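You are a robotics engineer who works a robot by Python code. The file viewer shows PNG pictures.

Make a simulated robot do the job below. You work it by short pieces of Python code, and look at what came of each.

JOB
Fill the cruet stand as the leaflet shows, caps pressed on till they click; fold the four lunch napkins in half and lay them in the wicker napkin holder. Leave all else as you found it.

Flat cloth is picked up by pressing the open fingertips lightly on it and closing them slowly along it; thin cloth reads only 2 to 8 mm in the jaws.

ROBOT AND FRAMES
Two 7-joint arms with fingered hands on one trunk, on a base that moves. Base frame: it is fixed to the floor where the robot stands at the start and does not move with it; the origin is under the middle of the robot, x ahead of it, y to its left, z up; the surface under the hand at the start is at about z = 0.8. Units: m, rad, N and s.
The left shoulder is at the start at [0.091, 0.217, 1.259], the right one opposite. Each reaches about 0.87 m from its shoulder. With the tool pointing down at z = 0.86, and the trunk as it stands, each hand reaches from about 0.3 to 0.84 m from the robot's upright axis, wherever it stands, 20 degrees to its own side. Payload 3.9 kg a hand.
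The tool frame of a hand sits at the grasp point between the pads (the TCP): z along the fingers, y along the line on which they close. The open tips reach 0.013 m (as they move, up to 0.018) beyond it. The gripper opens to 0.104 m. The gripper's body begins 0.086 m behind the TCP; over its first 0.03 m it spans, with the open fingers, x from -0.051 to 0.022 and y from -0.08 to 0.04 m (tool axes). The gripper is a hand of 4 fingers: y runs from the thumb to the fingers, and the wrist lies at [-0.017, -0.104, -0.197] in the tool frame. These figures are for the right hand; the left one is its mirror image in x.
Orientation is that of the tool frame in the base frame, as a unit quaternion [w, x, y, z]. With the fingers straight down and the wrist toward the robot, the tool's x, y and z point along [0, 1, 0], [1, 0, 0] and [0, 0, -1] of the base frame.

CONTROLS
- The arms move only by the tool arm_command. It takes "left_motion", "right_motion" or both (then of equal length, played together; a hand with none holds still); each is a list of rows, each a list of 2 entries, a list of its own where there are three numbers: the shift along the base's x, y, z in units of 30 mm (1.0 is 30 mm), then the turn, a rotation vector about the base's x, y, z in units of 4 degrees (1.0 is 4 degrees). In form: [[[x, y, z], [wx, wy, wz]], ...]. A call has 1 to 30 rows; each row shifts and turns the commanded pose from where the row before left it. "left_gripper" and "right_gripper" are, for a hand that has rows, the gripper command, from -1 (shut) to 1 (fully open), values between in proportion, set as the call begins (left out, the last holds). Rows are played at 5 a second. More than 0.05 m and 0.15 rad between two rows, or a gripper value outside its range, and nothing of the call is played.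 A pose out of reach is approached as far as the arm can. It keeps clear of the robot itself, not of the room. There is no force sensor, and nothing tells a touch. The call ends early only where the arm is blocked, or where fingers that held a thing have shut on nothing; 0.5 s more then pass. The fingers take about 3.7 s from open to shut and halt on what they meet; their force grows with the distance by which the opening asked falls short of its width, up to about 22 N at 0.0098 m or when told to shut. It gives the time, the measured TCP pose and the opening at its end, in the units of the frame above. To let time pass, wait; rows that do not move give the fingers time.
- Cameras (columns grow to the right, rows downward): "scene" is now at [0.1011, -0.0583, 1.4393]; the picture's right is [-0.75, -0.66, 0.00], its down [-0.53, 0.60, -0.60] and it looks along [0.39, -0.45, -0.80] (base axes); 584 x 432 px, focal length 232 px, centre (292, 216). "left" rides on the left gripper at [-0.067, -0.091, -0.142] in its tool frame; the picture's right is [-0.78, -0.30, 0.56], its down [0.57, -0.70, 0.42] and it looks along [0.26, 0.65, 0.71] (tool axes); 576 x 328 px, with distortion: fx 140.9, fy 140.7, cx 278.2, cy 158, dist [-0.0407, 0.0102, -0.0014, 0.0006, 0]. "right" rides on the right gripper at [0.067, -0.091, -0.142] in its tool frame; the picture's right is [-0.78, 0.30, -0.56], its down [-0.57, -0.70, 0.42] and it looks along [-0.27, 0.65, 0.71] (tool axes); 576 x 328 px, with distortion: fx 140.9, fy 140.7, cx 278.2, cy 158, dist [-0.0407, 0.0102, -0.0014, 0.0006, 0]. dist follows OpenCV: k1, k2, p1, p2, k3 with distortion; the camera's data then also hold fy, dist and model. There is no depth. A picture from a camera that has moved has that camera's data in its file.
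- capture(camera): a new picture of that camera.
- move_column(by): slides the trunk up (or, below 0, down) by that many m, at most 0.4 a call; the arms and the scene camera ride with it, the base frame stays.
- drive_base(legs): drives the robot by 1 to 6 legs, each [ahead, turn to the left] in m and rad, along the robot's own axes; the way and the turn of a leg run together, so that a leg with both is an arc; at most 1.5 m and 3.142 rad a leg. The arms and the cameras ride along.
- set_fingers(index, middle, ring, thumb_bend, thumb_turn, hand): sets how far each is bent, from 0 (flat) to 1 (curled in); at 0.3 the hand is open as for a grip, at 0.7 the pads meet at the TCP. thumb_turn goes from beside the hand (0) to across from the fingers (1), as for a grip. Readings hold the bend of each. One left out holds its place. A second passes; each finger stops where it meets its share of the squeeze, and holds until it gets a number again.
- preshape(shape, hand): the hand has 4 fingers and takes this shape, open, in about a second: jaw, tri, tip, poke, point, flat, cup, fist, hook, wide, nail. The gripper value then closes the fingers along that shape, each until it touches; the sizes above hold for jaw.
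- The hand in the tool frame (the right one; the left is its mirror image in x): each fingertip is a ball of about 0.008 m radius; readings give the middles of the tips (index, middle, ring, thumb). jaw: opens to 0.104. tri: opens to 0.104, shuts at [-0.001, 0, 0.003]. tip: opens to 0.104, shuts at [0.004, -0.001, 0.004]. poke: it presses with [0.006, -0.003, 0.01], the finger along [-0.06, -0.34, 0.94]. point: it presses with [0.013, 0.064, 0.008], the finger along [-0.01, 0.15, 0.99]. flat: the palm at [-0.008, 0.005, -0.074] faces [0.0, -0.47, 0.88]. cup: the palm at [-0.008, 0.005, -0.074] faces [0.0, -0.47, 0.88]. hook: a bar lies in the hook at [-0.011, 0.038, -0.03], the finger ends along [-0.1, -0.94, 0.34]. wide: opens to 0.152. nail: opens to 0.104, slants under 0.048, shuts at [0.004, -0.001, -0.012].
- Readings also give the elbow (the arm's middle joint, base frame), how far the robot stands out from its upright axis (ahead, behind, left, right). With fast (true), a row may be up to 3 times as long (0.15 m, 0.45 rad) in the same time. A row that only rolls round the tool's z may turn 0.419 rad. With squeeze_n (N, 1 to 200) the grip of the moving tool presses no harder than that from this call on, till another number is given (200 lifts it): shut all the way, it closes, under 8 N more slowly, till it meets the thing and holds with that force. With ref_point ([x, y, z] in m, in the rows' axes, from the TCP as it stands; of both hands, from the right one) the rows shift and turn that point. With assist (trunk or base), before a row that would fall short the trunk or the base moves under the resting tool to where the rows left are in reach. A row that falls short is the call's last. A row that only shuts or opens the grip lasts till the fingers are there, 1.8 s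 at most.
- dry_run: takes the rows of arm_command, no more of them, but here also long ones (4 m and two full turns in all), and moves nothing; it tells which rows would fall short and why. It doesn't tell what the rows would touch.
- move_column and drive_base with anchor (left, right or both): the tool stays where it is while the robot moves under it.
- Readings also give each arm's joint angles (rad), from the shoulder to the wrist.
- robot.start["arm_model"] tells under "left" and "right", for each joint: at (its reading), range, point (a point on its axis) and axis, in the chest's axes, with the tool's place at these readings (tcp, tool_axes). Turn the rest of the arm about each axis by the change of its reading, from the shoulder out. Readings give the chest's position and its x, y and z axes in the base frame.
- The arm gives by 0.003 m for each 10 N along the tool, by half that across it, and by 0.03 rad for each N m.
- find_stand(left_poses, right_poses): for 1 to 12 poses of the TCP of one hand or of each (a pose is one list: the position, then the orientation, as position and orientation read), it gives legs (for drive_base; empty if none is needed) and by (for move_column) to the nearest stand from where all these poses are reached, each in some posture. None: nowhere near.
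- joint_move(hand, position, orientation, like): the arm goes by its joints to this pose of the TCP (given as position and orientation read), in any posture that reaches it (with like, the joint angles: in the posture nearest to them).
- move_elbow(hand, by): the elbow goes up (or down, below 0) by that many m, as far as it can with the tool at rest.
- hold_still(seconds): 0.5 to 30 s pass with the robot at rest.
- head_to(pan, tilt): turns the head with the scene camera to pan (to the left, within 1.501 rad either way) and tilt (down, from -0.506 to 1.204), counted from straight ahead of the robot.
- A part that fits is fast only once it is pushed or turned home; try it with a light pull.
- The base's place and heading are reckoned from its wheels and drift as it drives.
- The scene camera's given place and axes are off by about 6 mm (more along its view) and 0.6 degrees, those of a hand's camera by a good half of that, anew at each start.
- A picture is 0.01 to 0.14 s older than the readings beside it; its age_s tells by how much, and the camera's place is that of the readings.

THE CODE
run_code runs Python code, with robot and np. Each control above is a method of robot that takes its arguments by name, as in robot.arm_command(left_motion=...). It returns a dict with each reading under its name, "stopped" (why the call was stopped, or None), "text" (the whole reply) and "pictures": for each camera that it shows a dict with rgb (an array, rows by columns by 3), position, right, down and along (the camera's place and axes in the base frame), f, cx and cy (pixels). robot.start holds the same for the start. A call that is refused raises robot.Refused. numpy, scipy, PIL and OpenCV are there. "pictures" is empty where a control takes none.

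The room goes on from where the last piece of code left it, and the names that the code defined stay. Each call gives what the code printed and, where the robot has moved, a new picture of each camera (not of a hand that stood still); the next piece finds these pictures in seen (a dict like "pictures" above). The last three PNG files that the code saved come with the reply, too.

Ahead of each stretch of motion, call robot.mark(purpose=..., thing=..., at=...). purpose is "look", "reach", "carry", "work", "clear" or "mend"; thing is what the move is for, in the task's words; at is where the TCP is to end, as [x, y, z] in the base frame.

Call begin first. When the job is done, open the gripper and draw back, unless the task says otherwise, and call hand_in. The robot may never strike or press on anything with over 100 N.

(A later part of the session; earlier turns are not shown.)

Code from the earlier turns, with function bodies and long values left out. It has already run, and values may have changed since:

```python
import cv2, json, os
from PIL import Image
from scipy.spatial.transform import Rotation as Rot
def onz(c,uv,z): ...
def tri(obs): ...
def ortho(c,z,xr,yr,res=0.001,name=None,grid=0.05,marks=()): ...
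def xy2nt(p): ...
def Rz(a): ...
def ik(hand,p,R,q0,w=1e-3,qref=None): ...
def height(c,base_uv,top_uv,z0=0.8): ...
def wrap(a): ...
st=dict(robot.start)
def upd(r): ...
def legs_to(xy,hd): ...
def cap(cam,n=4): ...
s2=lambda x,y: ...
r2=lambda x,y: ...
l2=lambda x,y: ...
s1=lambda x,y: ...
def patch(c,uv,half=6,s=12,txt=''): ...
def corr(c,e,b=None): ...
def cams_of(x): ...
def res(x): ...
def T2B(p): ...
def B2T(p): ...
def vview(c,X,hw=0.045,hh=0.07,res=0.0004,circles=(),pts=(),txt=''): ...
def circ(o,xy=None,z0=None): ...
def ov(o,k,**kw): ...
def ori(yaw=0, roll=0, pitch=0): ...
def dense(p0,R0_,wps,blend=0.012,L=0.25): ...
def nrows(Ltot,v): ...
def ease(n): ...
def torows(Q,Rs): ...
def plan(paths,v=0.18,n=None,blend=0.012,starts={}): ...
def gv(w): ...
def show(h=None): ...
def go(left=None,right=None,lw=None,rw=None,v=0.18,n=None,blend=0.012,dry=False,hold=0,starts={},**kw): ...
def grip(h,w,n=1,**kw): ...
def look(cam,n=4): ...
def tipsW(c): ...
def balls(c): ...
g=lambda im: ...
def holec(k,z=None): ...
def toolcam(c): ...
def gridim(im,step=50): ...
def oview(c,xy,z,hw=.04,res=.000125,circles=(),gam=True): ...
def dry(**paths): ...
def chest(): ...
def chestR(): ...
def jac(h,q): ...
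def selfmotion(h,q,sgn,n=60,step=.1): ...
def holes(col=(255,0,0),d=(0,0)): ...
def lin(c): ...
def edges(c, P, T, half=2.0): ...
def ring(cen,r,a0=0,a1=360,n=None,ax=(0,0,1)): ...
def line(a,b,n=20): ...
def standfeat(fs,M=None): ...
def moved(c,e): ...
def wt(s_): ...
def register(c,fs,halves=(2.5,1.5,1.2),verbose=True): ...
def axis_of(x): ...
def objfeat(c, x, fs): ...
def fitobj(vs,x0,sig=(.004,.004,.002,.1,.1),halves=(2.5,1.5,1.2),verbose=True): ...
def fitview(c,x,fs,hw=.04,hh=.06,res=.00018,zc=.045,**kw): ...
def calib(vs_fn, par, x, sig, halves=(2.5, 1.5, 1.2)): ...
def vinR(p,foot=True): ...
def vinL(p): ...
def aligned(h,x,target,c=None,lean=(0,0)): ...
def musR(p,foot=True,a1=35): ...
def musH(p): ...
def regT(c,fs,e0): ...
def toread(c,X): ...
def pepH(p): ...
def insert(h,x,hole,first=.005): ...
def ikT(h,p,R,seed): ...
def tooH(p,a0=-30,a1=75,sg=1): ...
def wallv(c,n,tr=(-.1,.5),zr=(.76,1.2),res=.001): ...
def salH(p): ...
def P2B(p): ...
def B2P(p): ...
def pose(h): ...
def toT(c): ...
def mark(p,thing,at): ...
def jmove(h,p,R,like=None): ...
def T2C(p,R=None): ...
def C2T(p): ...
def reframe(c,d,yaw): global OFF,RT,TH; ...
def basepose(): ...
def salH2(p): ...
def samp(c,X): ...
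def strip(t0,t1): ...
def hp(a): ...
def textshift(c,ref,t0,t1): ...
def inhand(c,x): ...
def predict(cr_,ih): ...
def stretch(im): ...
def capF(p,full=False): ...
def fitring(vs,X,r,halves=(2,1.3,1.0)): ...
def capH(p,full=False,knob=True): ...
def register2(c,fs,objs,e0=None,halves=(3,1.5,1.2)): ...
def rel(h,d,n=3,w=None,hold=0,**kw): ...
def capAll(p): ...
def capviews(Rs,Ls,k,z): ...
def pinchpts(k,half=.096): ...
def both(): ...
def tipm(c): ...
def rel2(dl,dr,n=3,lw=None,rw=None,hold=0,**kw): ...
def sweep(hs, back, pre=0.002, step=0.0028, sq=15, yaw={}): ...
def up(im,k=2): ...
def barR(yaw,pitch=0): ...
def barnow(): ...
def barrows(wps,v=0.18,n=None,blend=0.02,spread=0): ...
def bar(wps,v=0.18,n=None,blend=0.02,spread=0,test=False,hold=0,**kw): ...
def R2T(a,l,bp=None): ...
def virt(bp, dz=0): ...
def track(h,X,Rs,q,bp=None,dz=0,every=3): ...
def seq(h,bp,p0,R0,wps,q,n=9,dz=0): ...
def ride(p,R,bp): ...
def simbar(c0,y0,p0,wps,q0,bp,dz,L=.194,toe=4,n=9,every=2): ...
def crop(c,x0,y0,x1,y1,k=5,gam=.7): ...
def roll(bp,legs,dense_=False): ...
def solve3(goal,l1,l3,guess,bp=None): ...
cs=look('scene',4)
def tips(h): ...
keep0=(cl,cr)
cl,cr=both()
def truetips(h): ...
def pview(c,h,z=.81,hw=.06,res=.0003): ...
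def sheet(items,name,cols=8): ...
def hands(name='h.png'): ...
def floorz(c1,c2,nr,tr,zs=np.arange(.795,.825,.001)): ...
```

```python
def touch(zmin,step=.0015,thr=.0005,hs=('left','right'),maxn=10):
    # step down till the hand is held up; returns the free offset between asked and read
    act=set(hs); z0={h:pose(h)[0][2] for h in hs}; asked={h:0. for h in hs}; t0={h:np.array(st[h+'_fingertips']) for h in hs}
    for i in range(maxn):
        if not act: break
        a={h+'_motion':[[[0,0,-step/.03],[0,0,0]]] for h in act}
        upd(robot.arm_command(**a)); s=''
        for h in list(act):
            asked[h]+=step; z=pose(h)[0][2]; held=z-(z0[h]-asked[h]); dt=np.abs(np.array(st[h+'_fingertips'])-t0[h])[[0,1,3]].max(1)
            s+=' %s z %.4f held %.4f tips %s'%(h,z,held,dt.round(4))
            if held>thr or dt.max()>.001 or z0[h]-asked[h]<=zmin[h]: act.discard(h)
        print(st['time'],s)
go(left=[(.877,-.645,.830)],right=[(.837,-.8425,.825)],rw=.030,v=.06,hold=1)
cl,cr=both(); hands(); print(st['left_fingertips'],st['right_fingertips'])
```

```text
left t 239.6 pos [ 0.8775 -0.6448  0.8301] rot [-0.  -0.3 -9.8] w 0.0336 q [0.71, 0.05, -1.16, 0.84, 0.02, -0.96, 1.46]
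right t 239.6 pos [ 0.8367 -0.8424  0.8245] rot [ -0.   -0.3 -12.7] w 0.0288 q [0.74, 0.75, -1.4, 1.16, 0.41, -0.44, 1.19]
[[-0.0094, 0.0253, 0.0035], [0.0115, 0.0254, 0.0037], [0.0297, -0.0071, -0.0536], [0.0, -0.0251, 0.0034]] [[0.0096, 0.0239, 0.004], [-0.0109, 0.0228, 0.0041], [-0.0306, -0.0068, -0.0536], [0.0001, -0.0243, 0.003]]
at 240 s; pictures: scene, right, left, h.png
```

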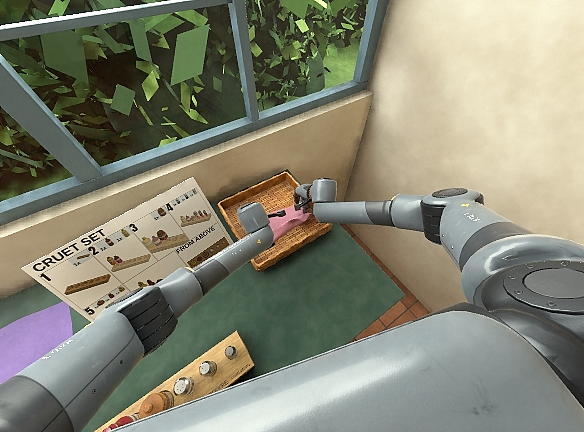

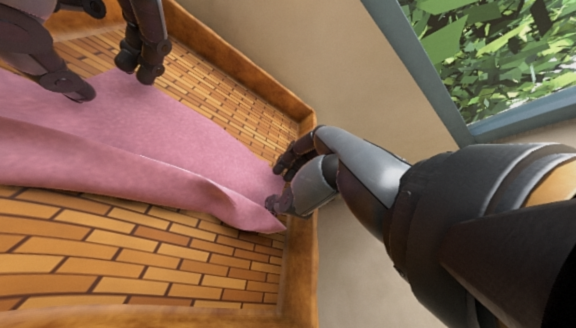

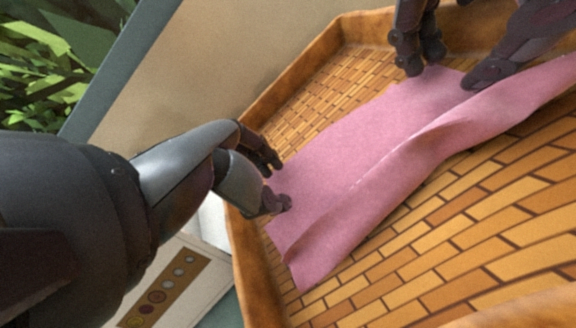

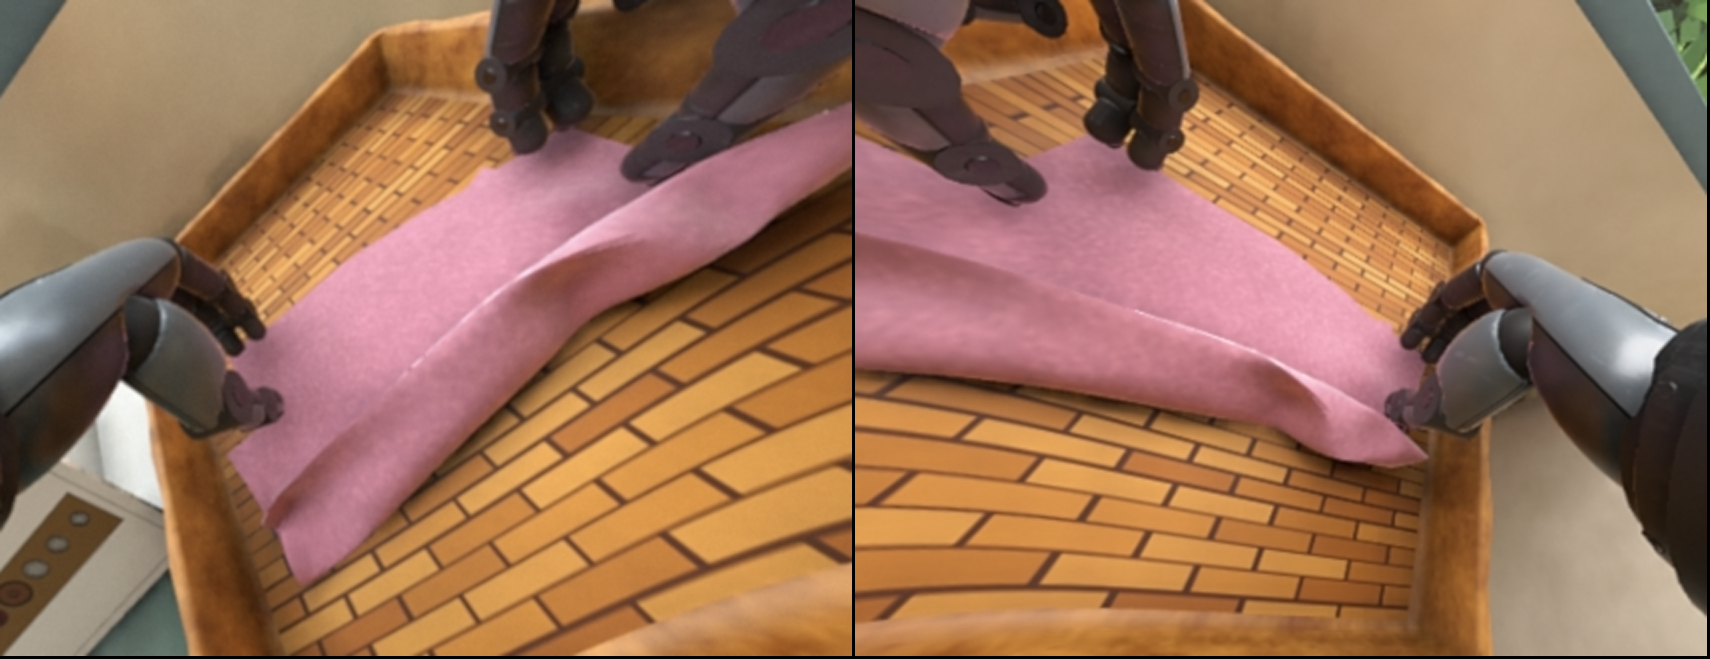

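```python
touch({'left':.815,'right':.809},step=.002,thr=.0006)
cl,cr=both(); hands(); show()
```

```text
240.2  right z 0.8224 held -0.0001 tips [0. 0. 0.] left z 0.8275 held -0.0006 tips [0. 0. 0.]
240.8  right z 0.8213 held 0.0008 tips [0. 0. 0.] left z 0.8262 held 0.0001 tips [0. 0. 0.]
241.3  left z 0.8238 held -0.0003 tips [0. 0. 0.]
241.7  left z 0.8225 held 0.0004 tips [0. 0. 0.]
242.3  left z 0.8209 held 0.0008 tips [0. 0. 0.]
left t 242.3 pos [ 0.8766 -0.6446  0.8209] rot [-0.  -0.3 -9.8] w 0.0336 q [0.72, 0.03, -1.17, 0.78, 0.02, -0.93, 1.48]
right t 242.3 pos [ 0.837  -0.843   0.8212] rot [ -0.   -0.3 -12.6] w 0.0288 q [0.74, 0.74, -1.4, 1.14, 0.4, -0.44, 1.19]
at 242 s; pictures: scene, right, left, h.png
```

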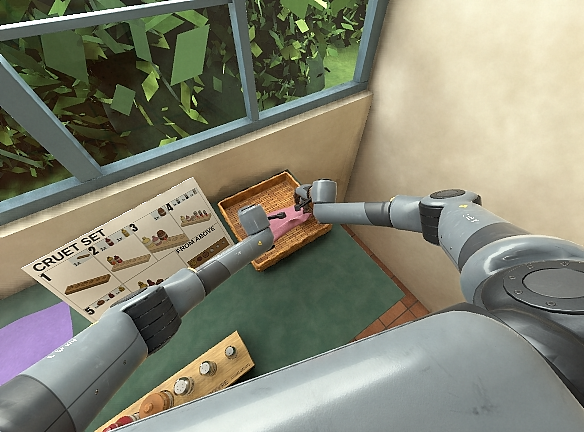

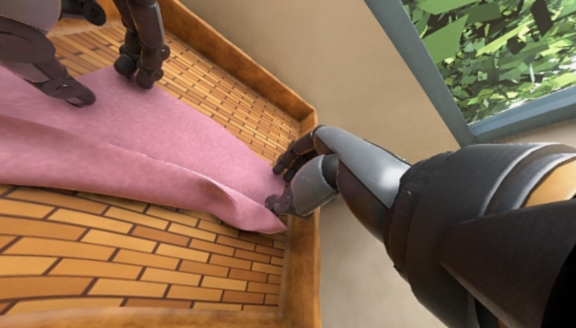

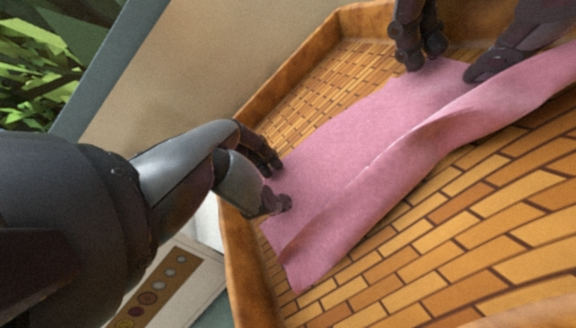

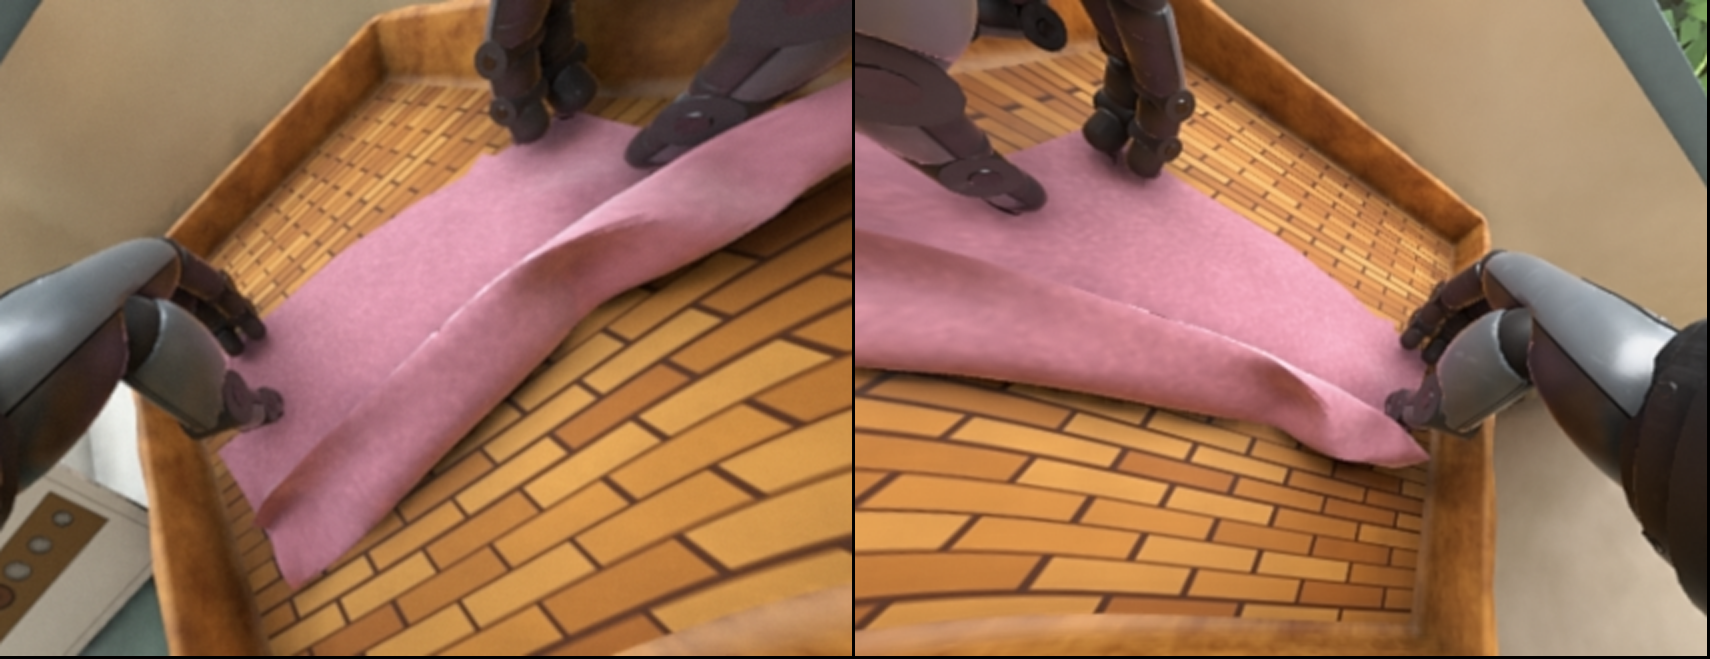

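```python
print(rel2([0,0,-.0015],[0,0,-.004],n=1,hold=1)); print(st['left_fingertips'],st['right_fingertips'])
cl,cr=both()
def zoom(name='z.png',z=.812):
    sheet([vview(c,np.r_[pose(h)[0][:2]+[.007,0],z+.008],.05,.035,.0002,txt=h) for c,h in((cr,'left'),(cl,'right'),(cl,'left'),(cr,'right'))],name,2)
zoom()
```

```text
(array([ 0.87637782, -0.64452294,  0.8201    ]), array([ 0.8373536 , -0.84253887,  0.8205    ]))
[[-0.0094, 0.0253, 0.0035], [0.0115, 0.0254, 0.0037], [0.0297, -0.0071, -0.0536], [0.0, -0.0251, 0.0034]] [[0.0096, 0.0239, 0.004], [-0.0109, 0.0228, 0.0041], [-0.0306, -0.0068, -0.0536], [0.0001, -0.0243, 0.003]]
at 243 s; pictures: scene, z.png
```

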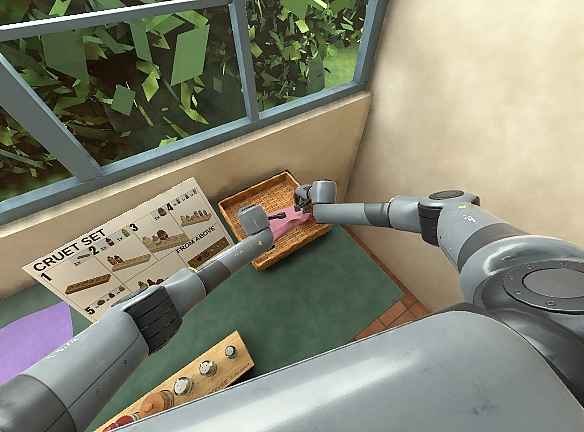

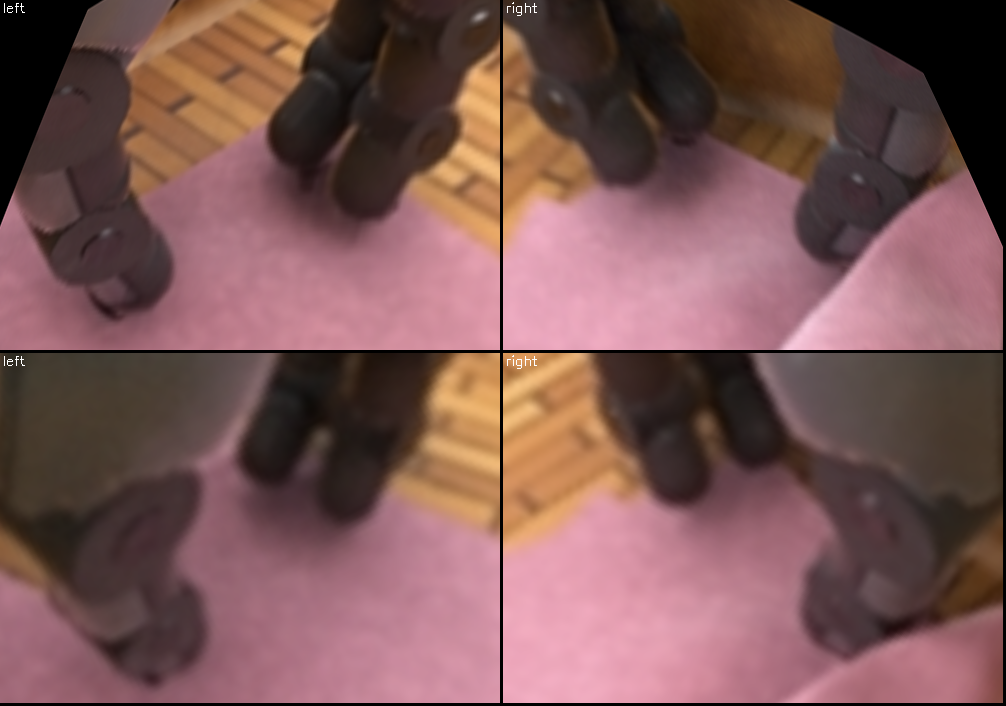

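```python
for h,R0_ in(('left',ori(-9.8,0,0)),('right',ori(-12.7,0,0))):
    R=pose(h)[1]; print(h,np.degrees(Rot.from_matrix(R0_.T@R).as_rotvec()).round(2),st[h+'_bend'])
cs=look('scene',6)
sheet([crop(cl,370,0,560,110,5,.6),crop(cs,280,175,345,235,9,.7)],'z.png',2)
```

```text
left [-0.16  0.04  0.03] [0.57, 0.57, 0.95, 0.57, 1.0]
right [-0.56 -0.18 -0.1 ] [0.59, 0.59, 0.95, 0.59, 1.0]
at 243 s; pictures: z.png
```

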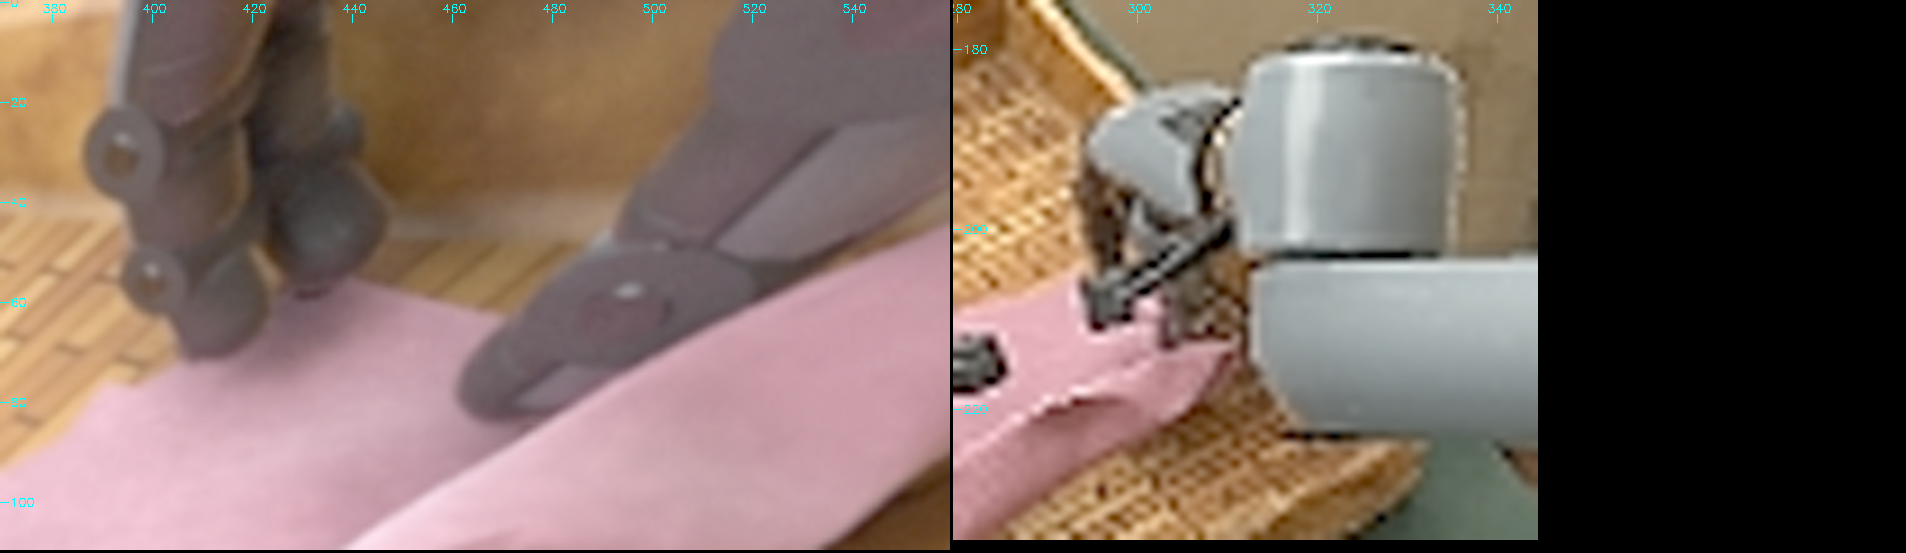

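```python
print(rel2([0,0,0],[0,0,.0025],n=1))
print(rel2([0,0,0],[0,0,0],n=1,lw=.015,rw=.013,hold=3,squeeze_n=15)); print(st['left_fingertips'],st['right_fingertips'],st['left_width'],st['right_width'])
cl,cr=both(); zoom()
```

```text
(array([ 0.87657181, -0.64477267,  0.8201    ]), array([ 0.83658833, -0.84217232,  0.8206    ]))
(array([ 0.87682154, -0.64457867,  0.8196    ]), array([ 0.83636646, -0.84214445,  0.8205    ]))
[[-0.008, 0.0135, 0.004], [0.0113, 0.0127, 0.0038], [0.0293, -0.0071, -0.0553], [0.0002, -0.0128, 0.0019]] [[0.0082, 0.0139, 0.0039], [-0.012, 0.0149, 0.0042], [-0.0296, -0.0076, -0.0532], [-0.0001, -0.0147, 0.003]] 0.0124 0.014
at 246 s; pictures: scene, right, left, z.png
```

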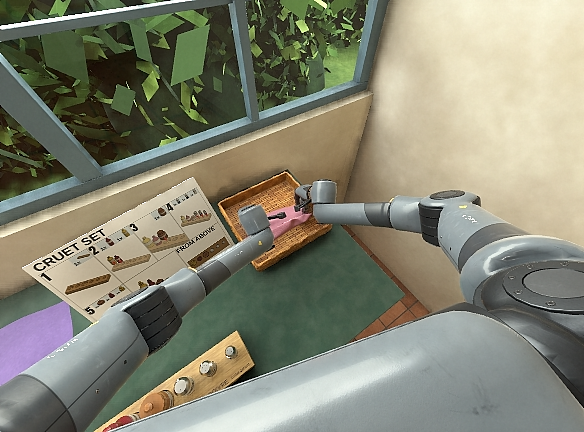

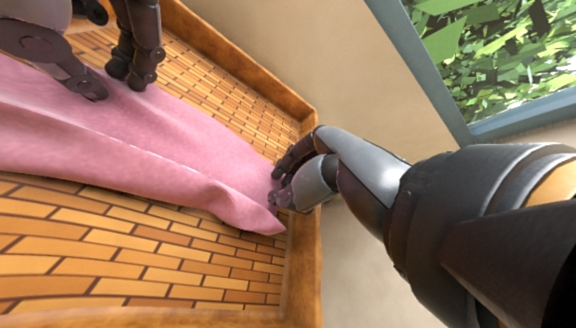

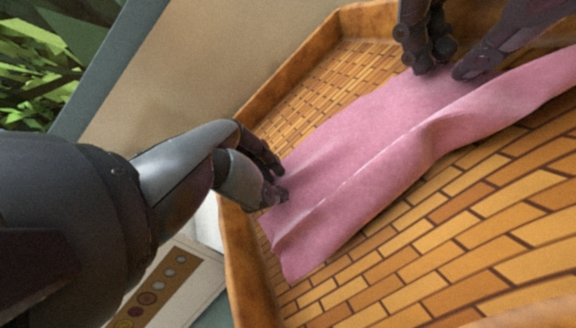

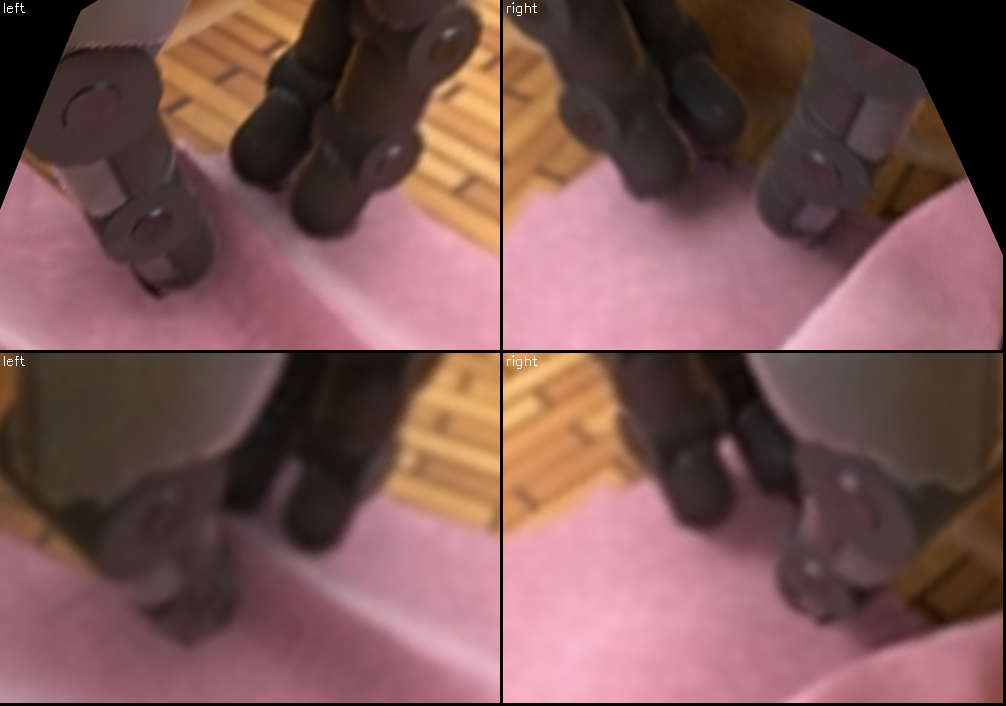

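```python
def cmd(h,steps,w=None,**kw):
    # steps: (shift xyz in T, rotvec deg in T)
    a={h+'_motion':[[(T2B(np.array(d,float))/.03).tolist(),(T2B(np.array(r_,float))/4).tolist()] for d,r_ in steps]}
    if w is not None: a[h+'_gripper']=gv(w)
    return a
Z=([0,0,0],[0,0,0])
def fwd(h):
    f_=pose(h)[1][:,1].copy(); f_[2]=0; return f_/np.linalg.norm(f_)
def lat(h): return np.cross([0,0,1.],fwd(h))
f_=fwd('right')
upd(robot.arm_command(**cmd('right',[([0,0,.007],[0,0,0])]),**cmd('left',[Z],0),squeeze_n=22))
upd(robot.arm_command(**cmd('right',[(-.007*f_,-2*lat('right')),Z,Z,Z],.030)))
upd(robot.arm_command(**cmd('right',[([0,0,-.005],[0,0,0]),([0,0,-.0025],[0,0,0]),Z])))
show(); print(st['left_fingertips'],st['right_fingertips'])
cl,cr=both(); zoom()
```

```text
left t 249.1 pos [ 0.8768 -0.6457  0.8213] rot [-0.2 -0.3 -9.9] w 0.0 q [0.72, 0.03, -1.17, 0.78, 0.02, -0.92, 1.48]
right t 249.1 pos [ 0.8305 -0.8409  0.8199] rot [  0.   -2.1 -12.5] w 0.0312 q [0.69, 0.76, -1.37, 1.16, 0.29, -0.42, 1.26]
[[-0.0069, 0.006, 0.0055], [0.0111, 0.0041, 0.0043], [0.0301, -0.0049, -0.0645], [0.0011, -0.0097, 0.0037]] [[0.009, 0.0237, 0.0038], [-0.0113, 0.0225, 0.0042], [-0.0295, -0.0074, -0.0536], [-0.0007, -0.0242, 0.003]]
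at 249 s; pictures: scene, right, left, z.png
```

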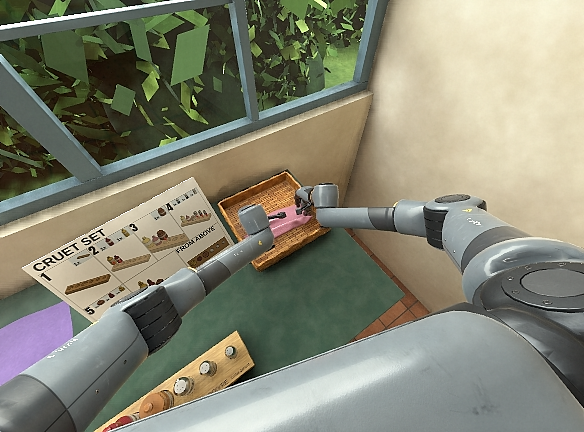

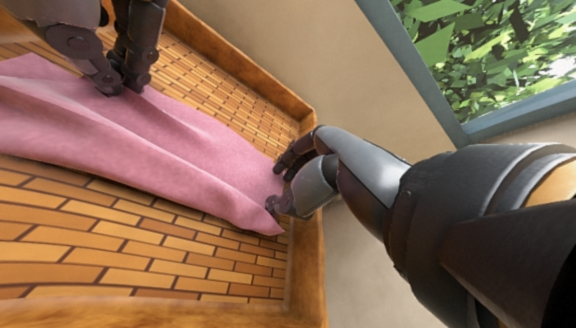

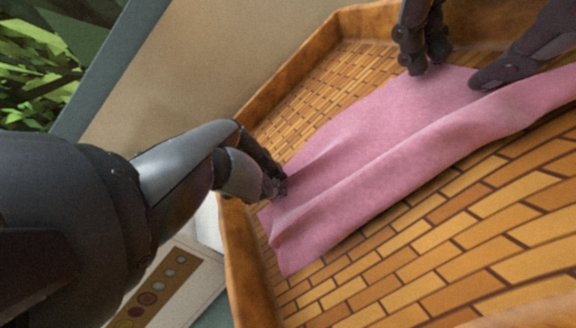

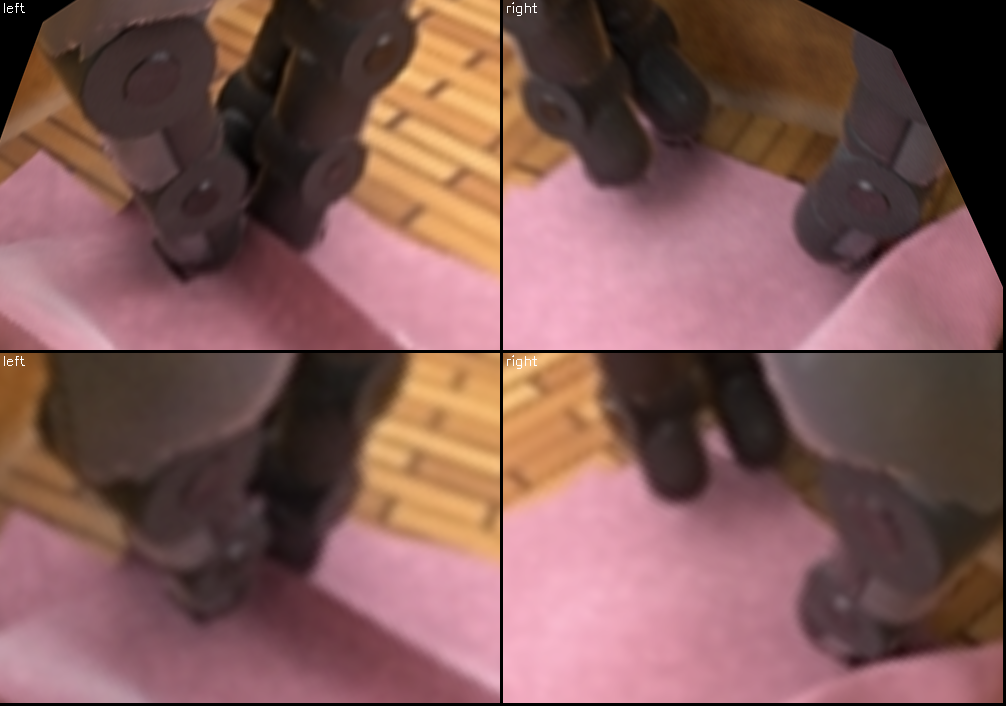

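```python
grip('right',.014,4,squeeze_n=15); show('right')
cl,cr=both(); zoom()
```

```text
right t 251.0 w 0.0136 [[0.0076, 0.0149, 0.0043], [-0.0109, 0.015, 0.0035], [-0.03, -0.0066, -0.053], [-0.0002, -0.0158, 0.0031]]
right t 251.0 pos [ 0.8302 -0.8405  0.8196] rot [ -0.1  -2.1 -12.5] w 0.0136 q [0.69, 0.76, -1.37, 1.16, 0.29, -0.42, 1.27]
at 251 s; pictures: scene, right, z.png
```

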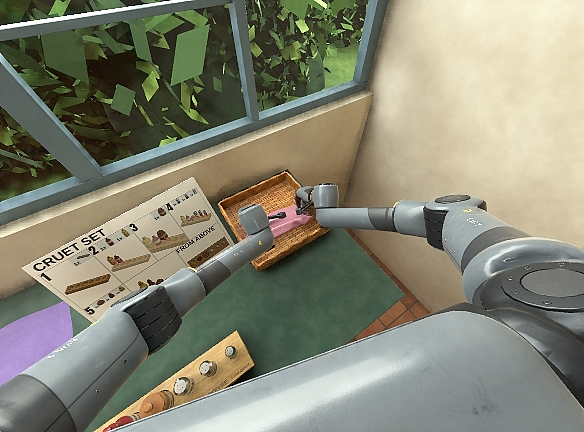

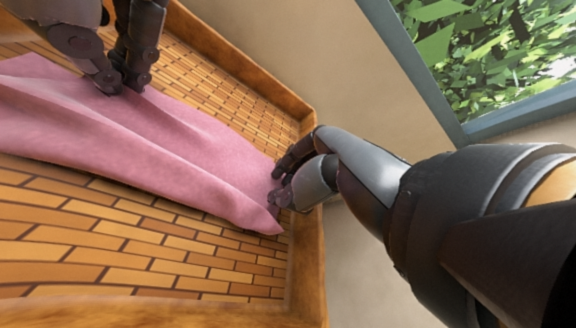

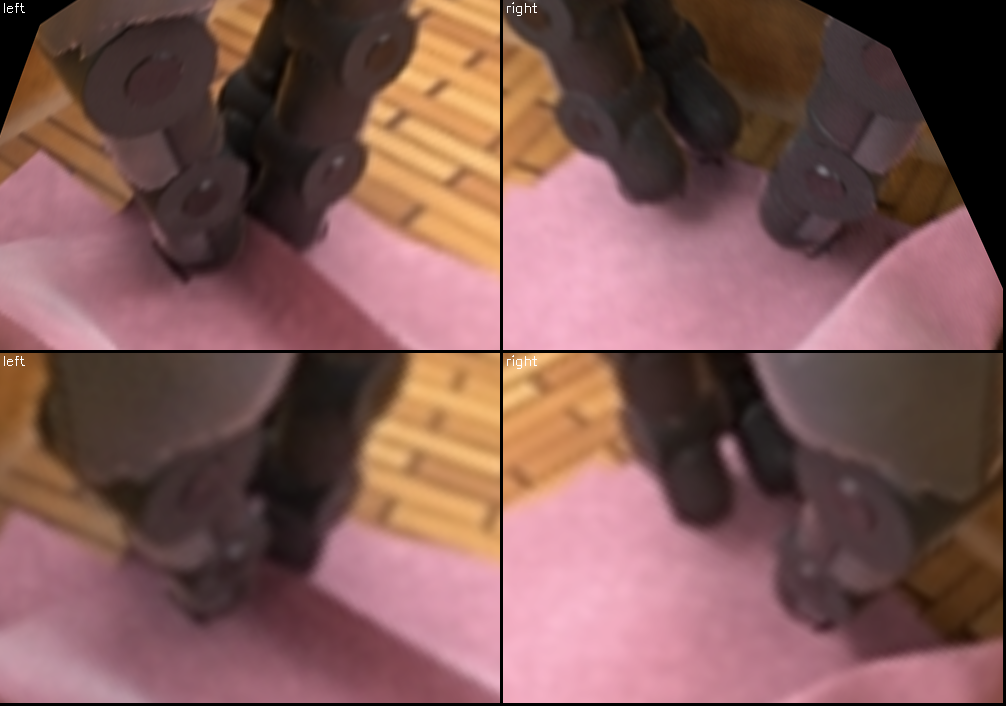

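```python
go(right=[((.835,-.832,.845),ori(-4,0,-1))],rw=.030,v=.08,n=4)
go(left=[(.885,-.627,.830)],v=.05,hold=1)
cl,cr=both(); hands()
sheet([ortho(c,.81,(.76,.96),(-.89,-.57),.0004,grid=.02,marks=truetips('right')) for c in(cl,cr)],'o.png',2)
```

```text
right t 252.3 pos [ 0.8355 -0.8324  0.8437] rot [-0.  -1.4 -4.3] w 0.0292 q [0.79, 0.83, -1.48, 1.25, 0.44, -0.36, 1.12]
left t 253.3 pos [ 0.8856 -0.6256  0.8272] rot [-0.  -0.3 -9.8] w 0.0 q [0.68, 0.1, -1.14, 0.89, 0.01, -0.96, 1.44]
at 253 s; pictures: scene, right, left, h.png, o.png
```

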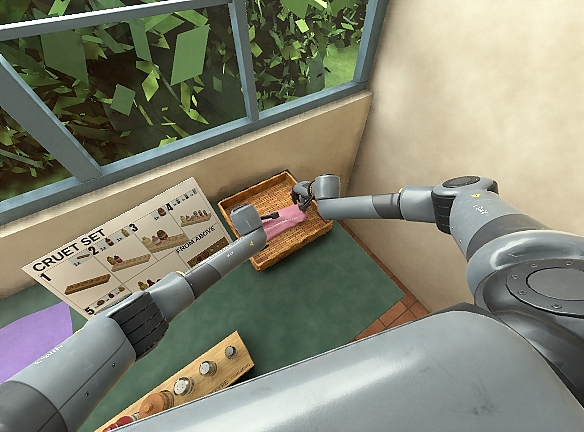

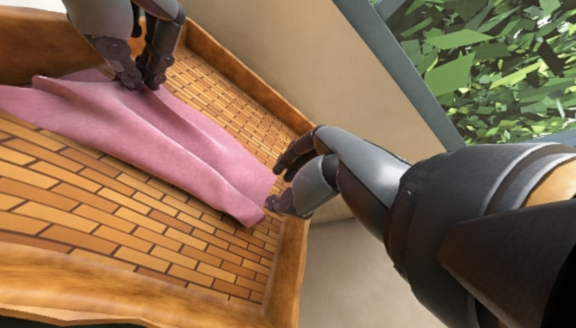

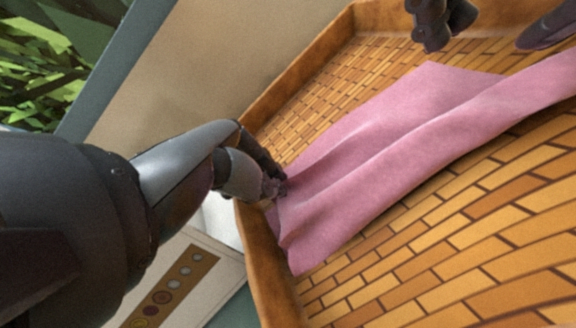

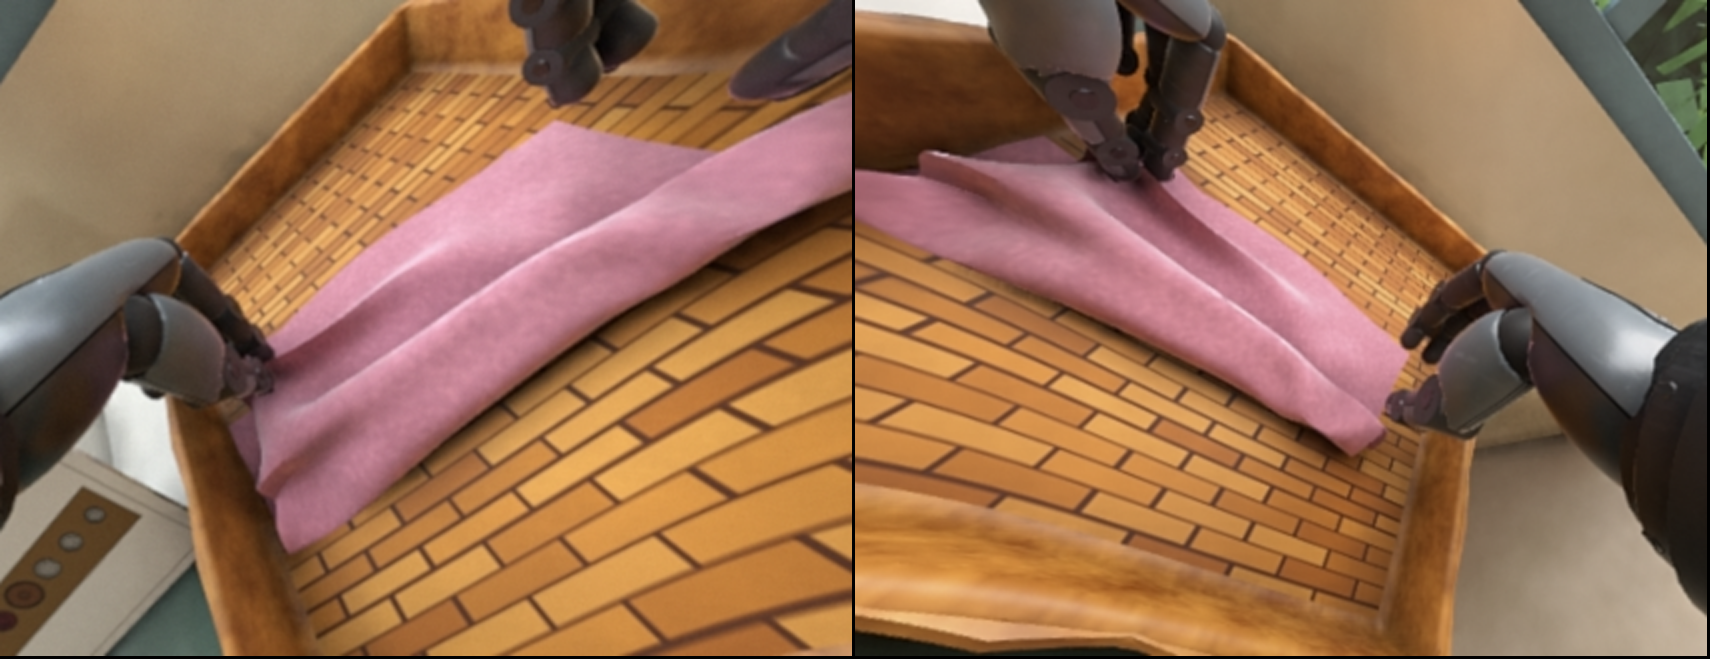

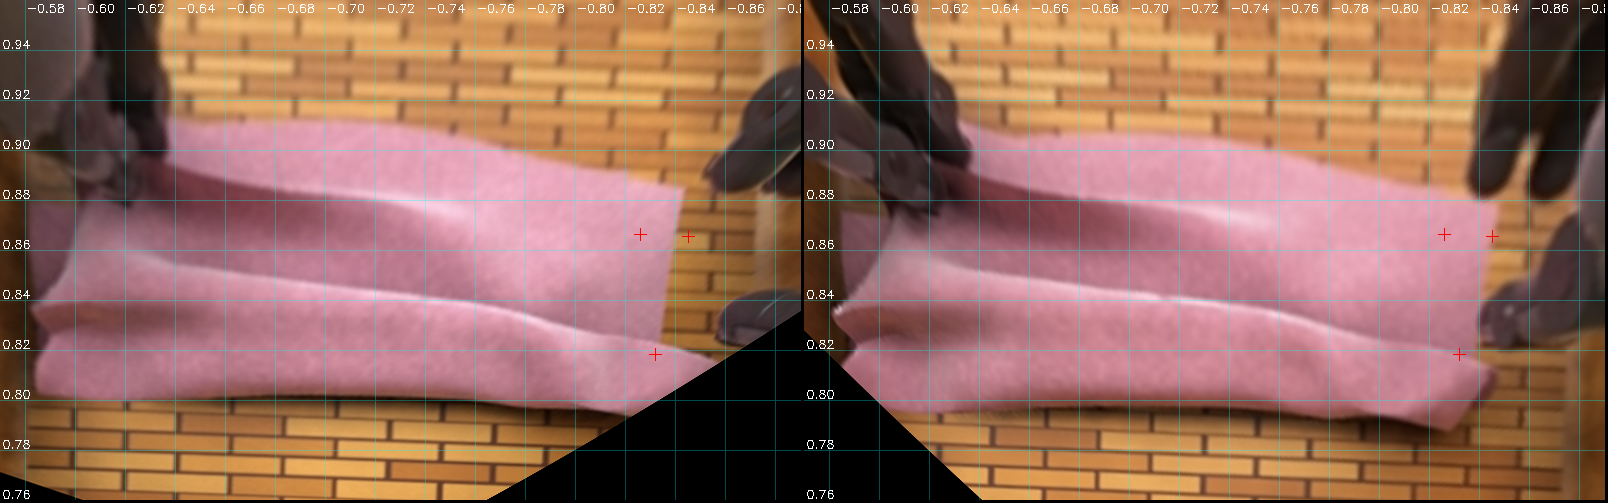

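```python
go(right=[((.841,-.8355,.832),ori(-10,-10,-3)),(.841,-.8355,.821)],v=.06,hold=1)
z0=pose('right')[0][2]
for i in range(4):
    upd(robot.arm_command(**cmd('right',[([0,0,-.002],[0,0,0])]))); z=pose('right')[0][2]; held=z-(z0-.002*(i+1)); print(z,held,st['right_fingertips'])
    if held>.0013: break
show('right'); cl,cr=both(); zoom()
```

```text
right t 255.5 pos [ 0.8407 -0.8356  0.821 ] rot [-10.2  -1.8  -9.5] w 0.0292 q [0.72, 0.7, -1.4, 1.14, 0.17, -0.56, 1.24]
0.819 0.0 [[0.009, 0.023, 0.0047], [-0.0103, 0.0235, 0.0044], [-0.03, -0.0066, -0.053], [-0.001, -0.0243, 0.0033]]
0.8183 0.0013000000000000789 [[0.009, 0.023, 0.0047], [-0.0103, 0.0235, 0.0044], [-0.03, -0.0066, -0.053], [-0.001, -0.0243, 0.0033]]
right t 256.7 pos [ 0.8403 -0.8357  0.8183] rot [-10.2  -1.8  -9.5] w 0.0296 q [0.72, 0.69, -1.4, 1.13, 0.17, -0.55, 1.25]
at 257 s; pictures: scene, right, z.png
```

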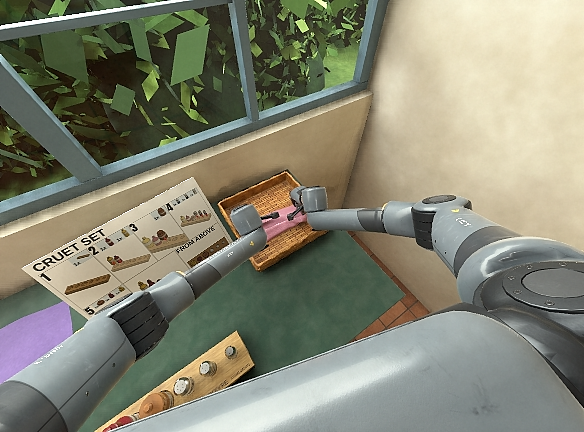

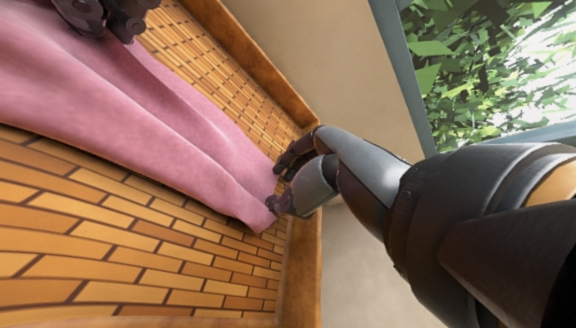

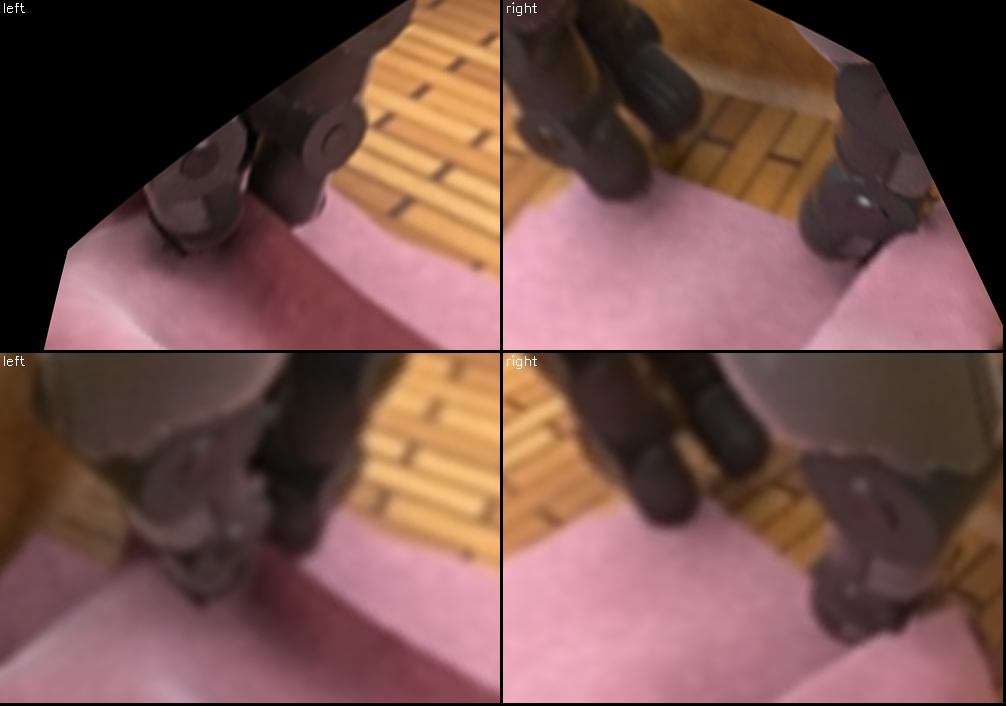

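```python
upd(robot.arm_command(**cmd('right',[([0,0,-.0005],[0,0,0]),Z,Z,Z],.014),squeeze_n=15)); show('right'); print(st['right_fingertips'])
cl,cr=both(); zoom()
```

```text
right t 258.6 pos [ 0.8406 -0.8354  0.8178] rot [-10.2  -1.8  -9.5] w 0.014 q [0.72, 0.69, -1.4, 1.12, 0.17, -0.55, 1.25]
[[0.0077, 0.0153, 0.0039], [-0.0103, 0.0145, 0.0046], [-0.0296, -0.007, -0.0542], [-0.0002, -0.016, 0.0027]]
at 259 s; pictures: scene, right, z.png
```

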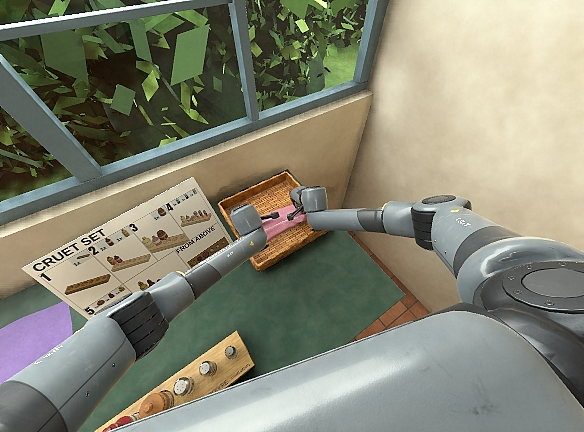

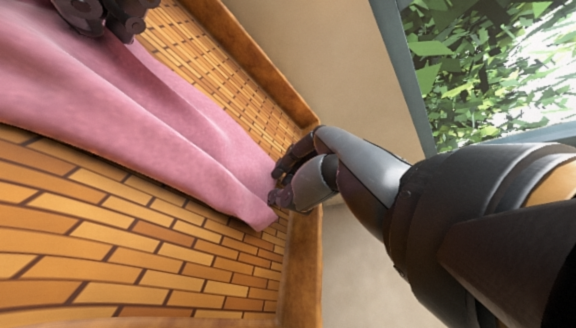

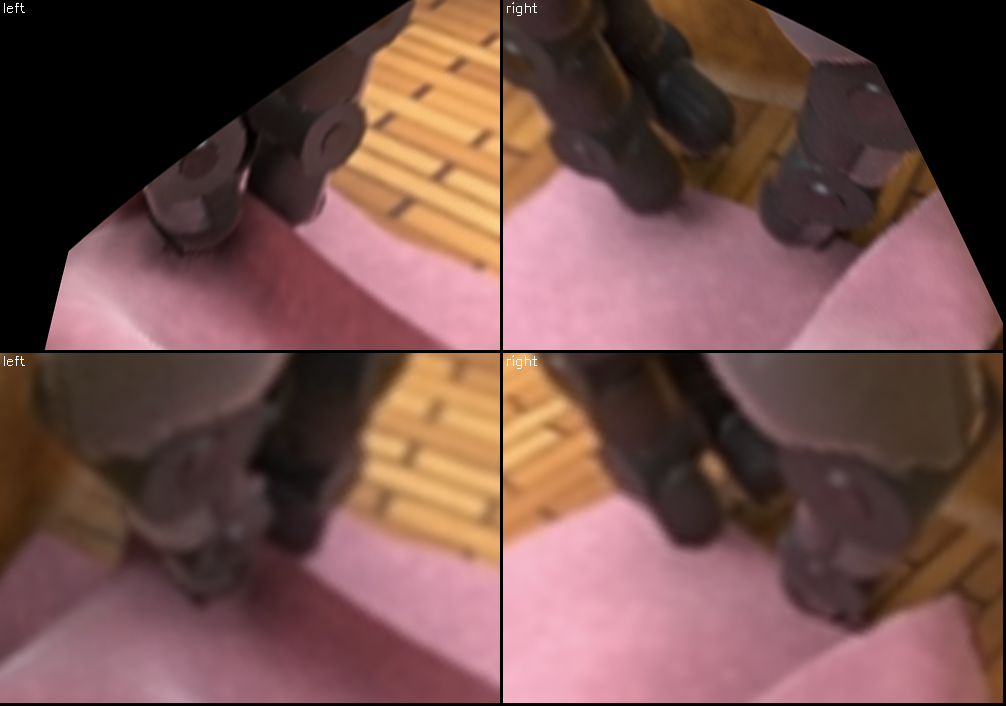

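```python
upd(robot.arm_command(**cmd('right',[([0,0,.008],[0,0,0])])))
f_=fwd('right')
upd(robot.arm_command(**cmd('right',[(.006*f_+[0,.006,0],2.5*lat('right')),Z,Z,Z],.032)))
show('right'); cl,cr=both()
sheet([pview(cl,'right',hw=.05,res=.0002),pview(cr,'right',hw=.05,res=.0002)],'o.png',2)
```

```text
right t 260.2 pos [ 0.8459 -0.83    0.8251] rot [-10.1   0.7  -9.4] w 0.03 q [0.77, 0.69, -1.43, 1.14, 0.29, -0.59, 1.17]
at 260 s; pictures: scene, right, o.png
```

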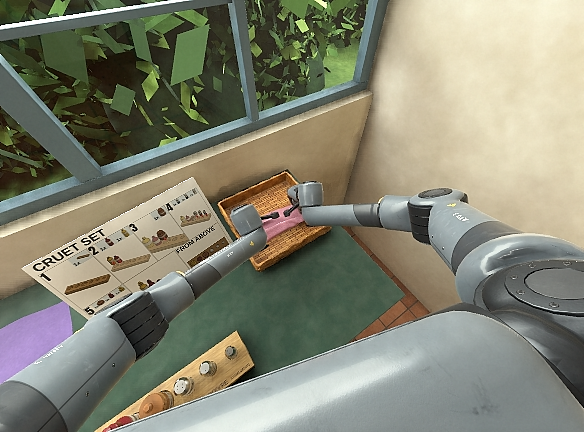

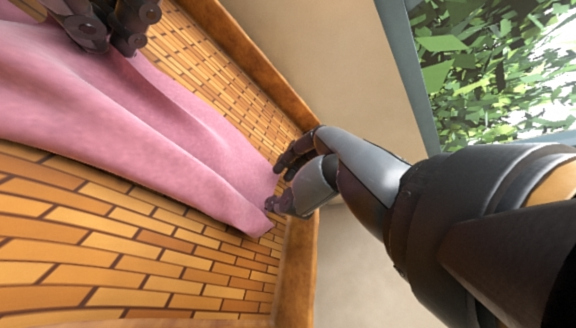

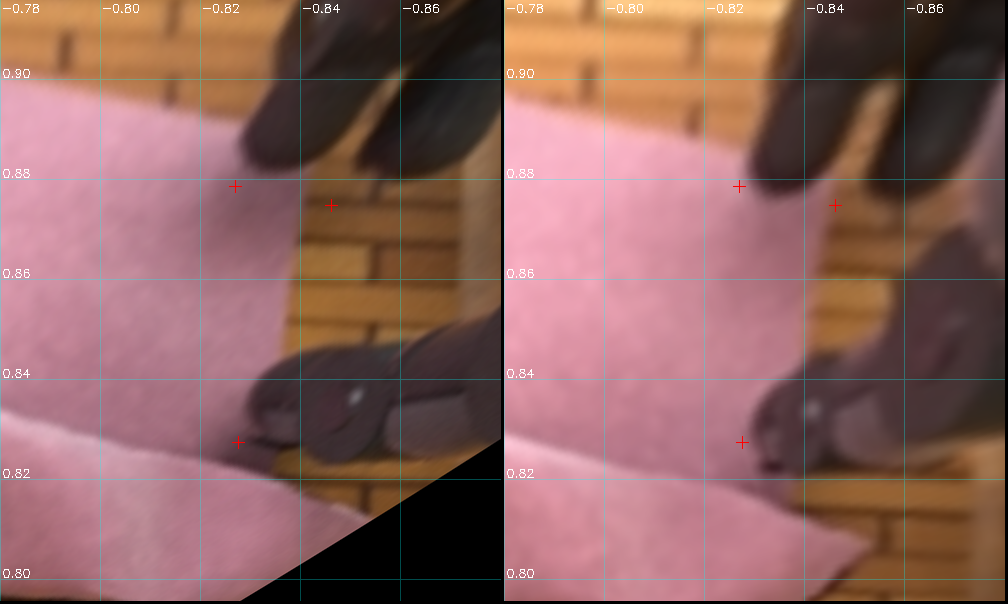

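```python
upd(robot.arm_command(**cmd('right',[([-.001,-.002,-.005],[0,0,0]),([0,0,-.0035],[0,0,0]),Z]))); show('right')
grip('right',.014,4,squeeze_n=15); show('right')
cl,cr=both(); zoom()
```

```text
right t 260.8 pos [ 0.8459 -0.8327  0.8182] rot [-10.2   0.6  -9.4] w 0.0304 q [0.76, 0.67, -1.43, 1.1, 0.28, -0.57, 1.17]
right t 262.7 w 0.0128 [[0.0078, 0.0126, 0.0036], [-0.0103, 0.0143, 0.0039], [-0.0296, -0.007, -0.0542], [-0.0001, -0.0152, 0.004]]
right t 262.7 pos [ 0.8449 -0.8323  0.8178] rot [-10.1   0.6  -9.4] w 0.0128 q [0.76, 0.67, -1.43, 1.1, 0.28, -0.57, 1.18]
at 263 s; pictures: scene, right, z.png
```

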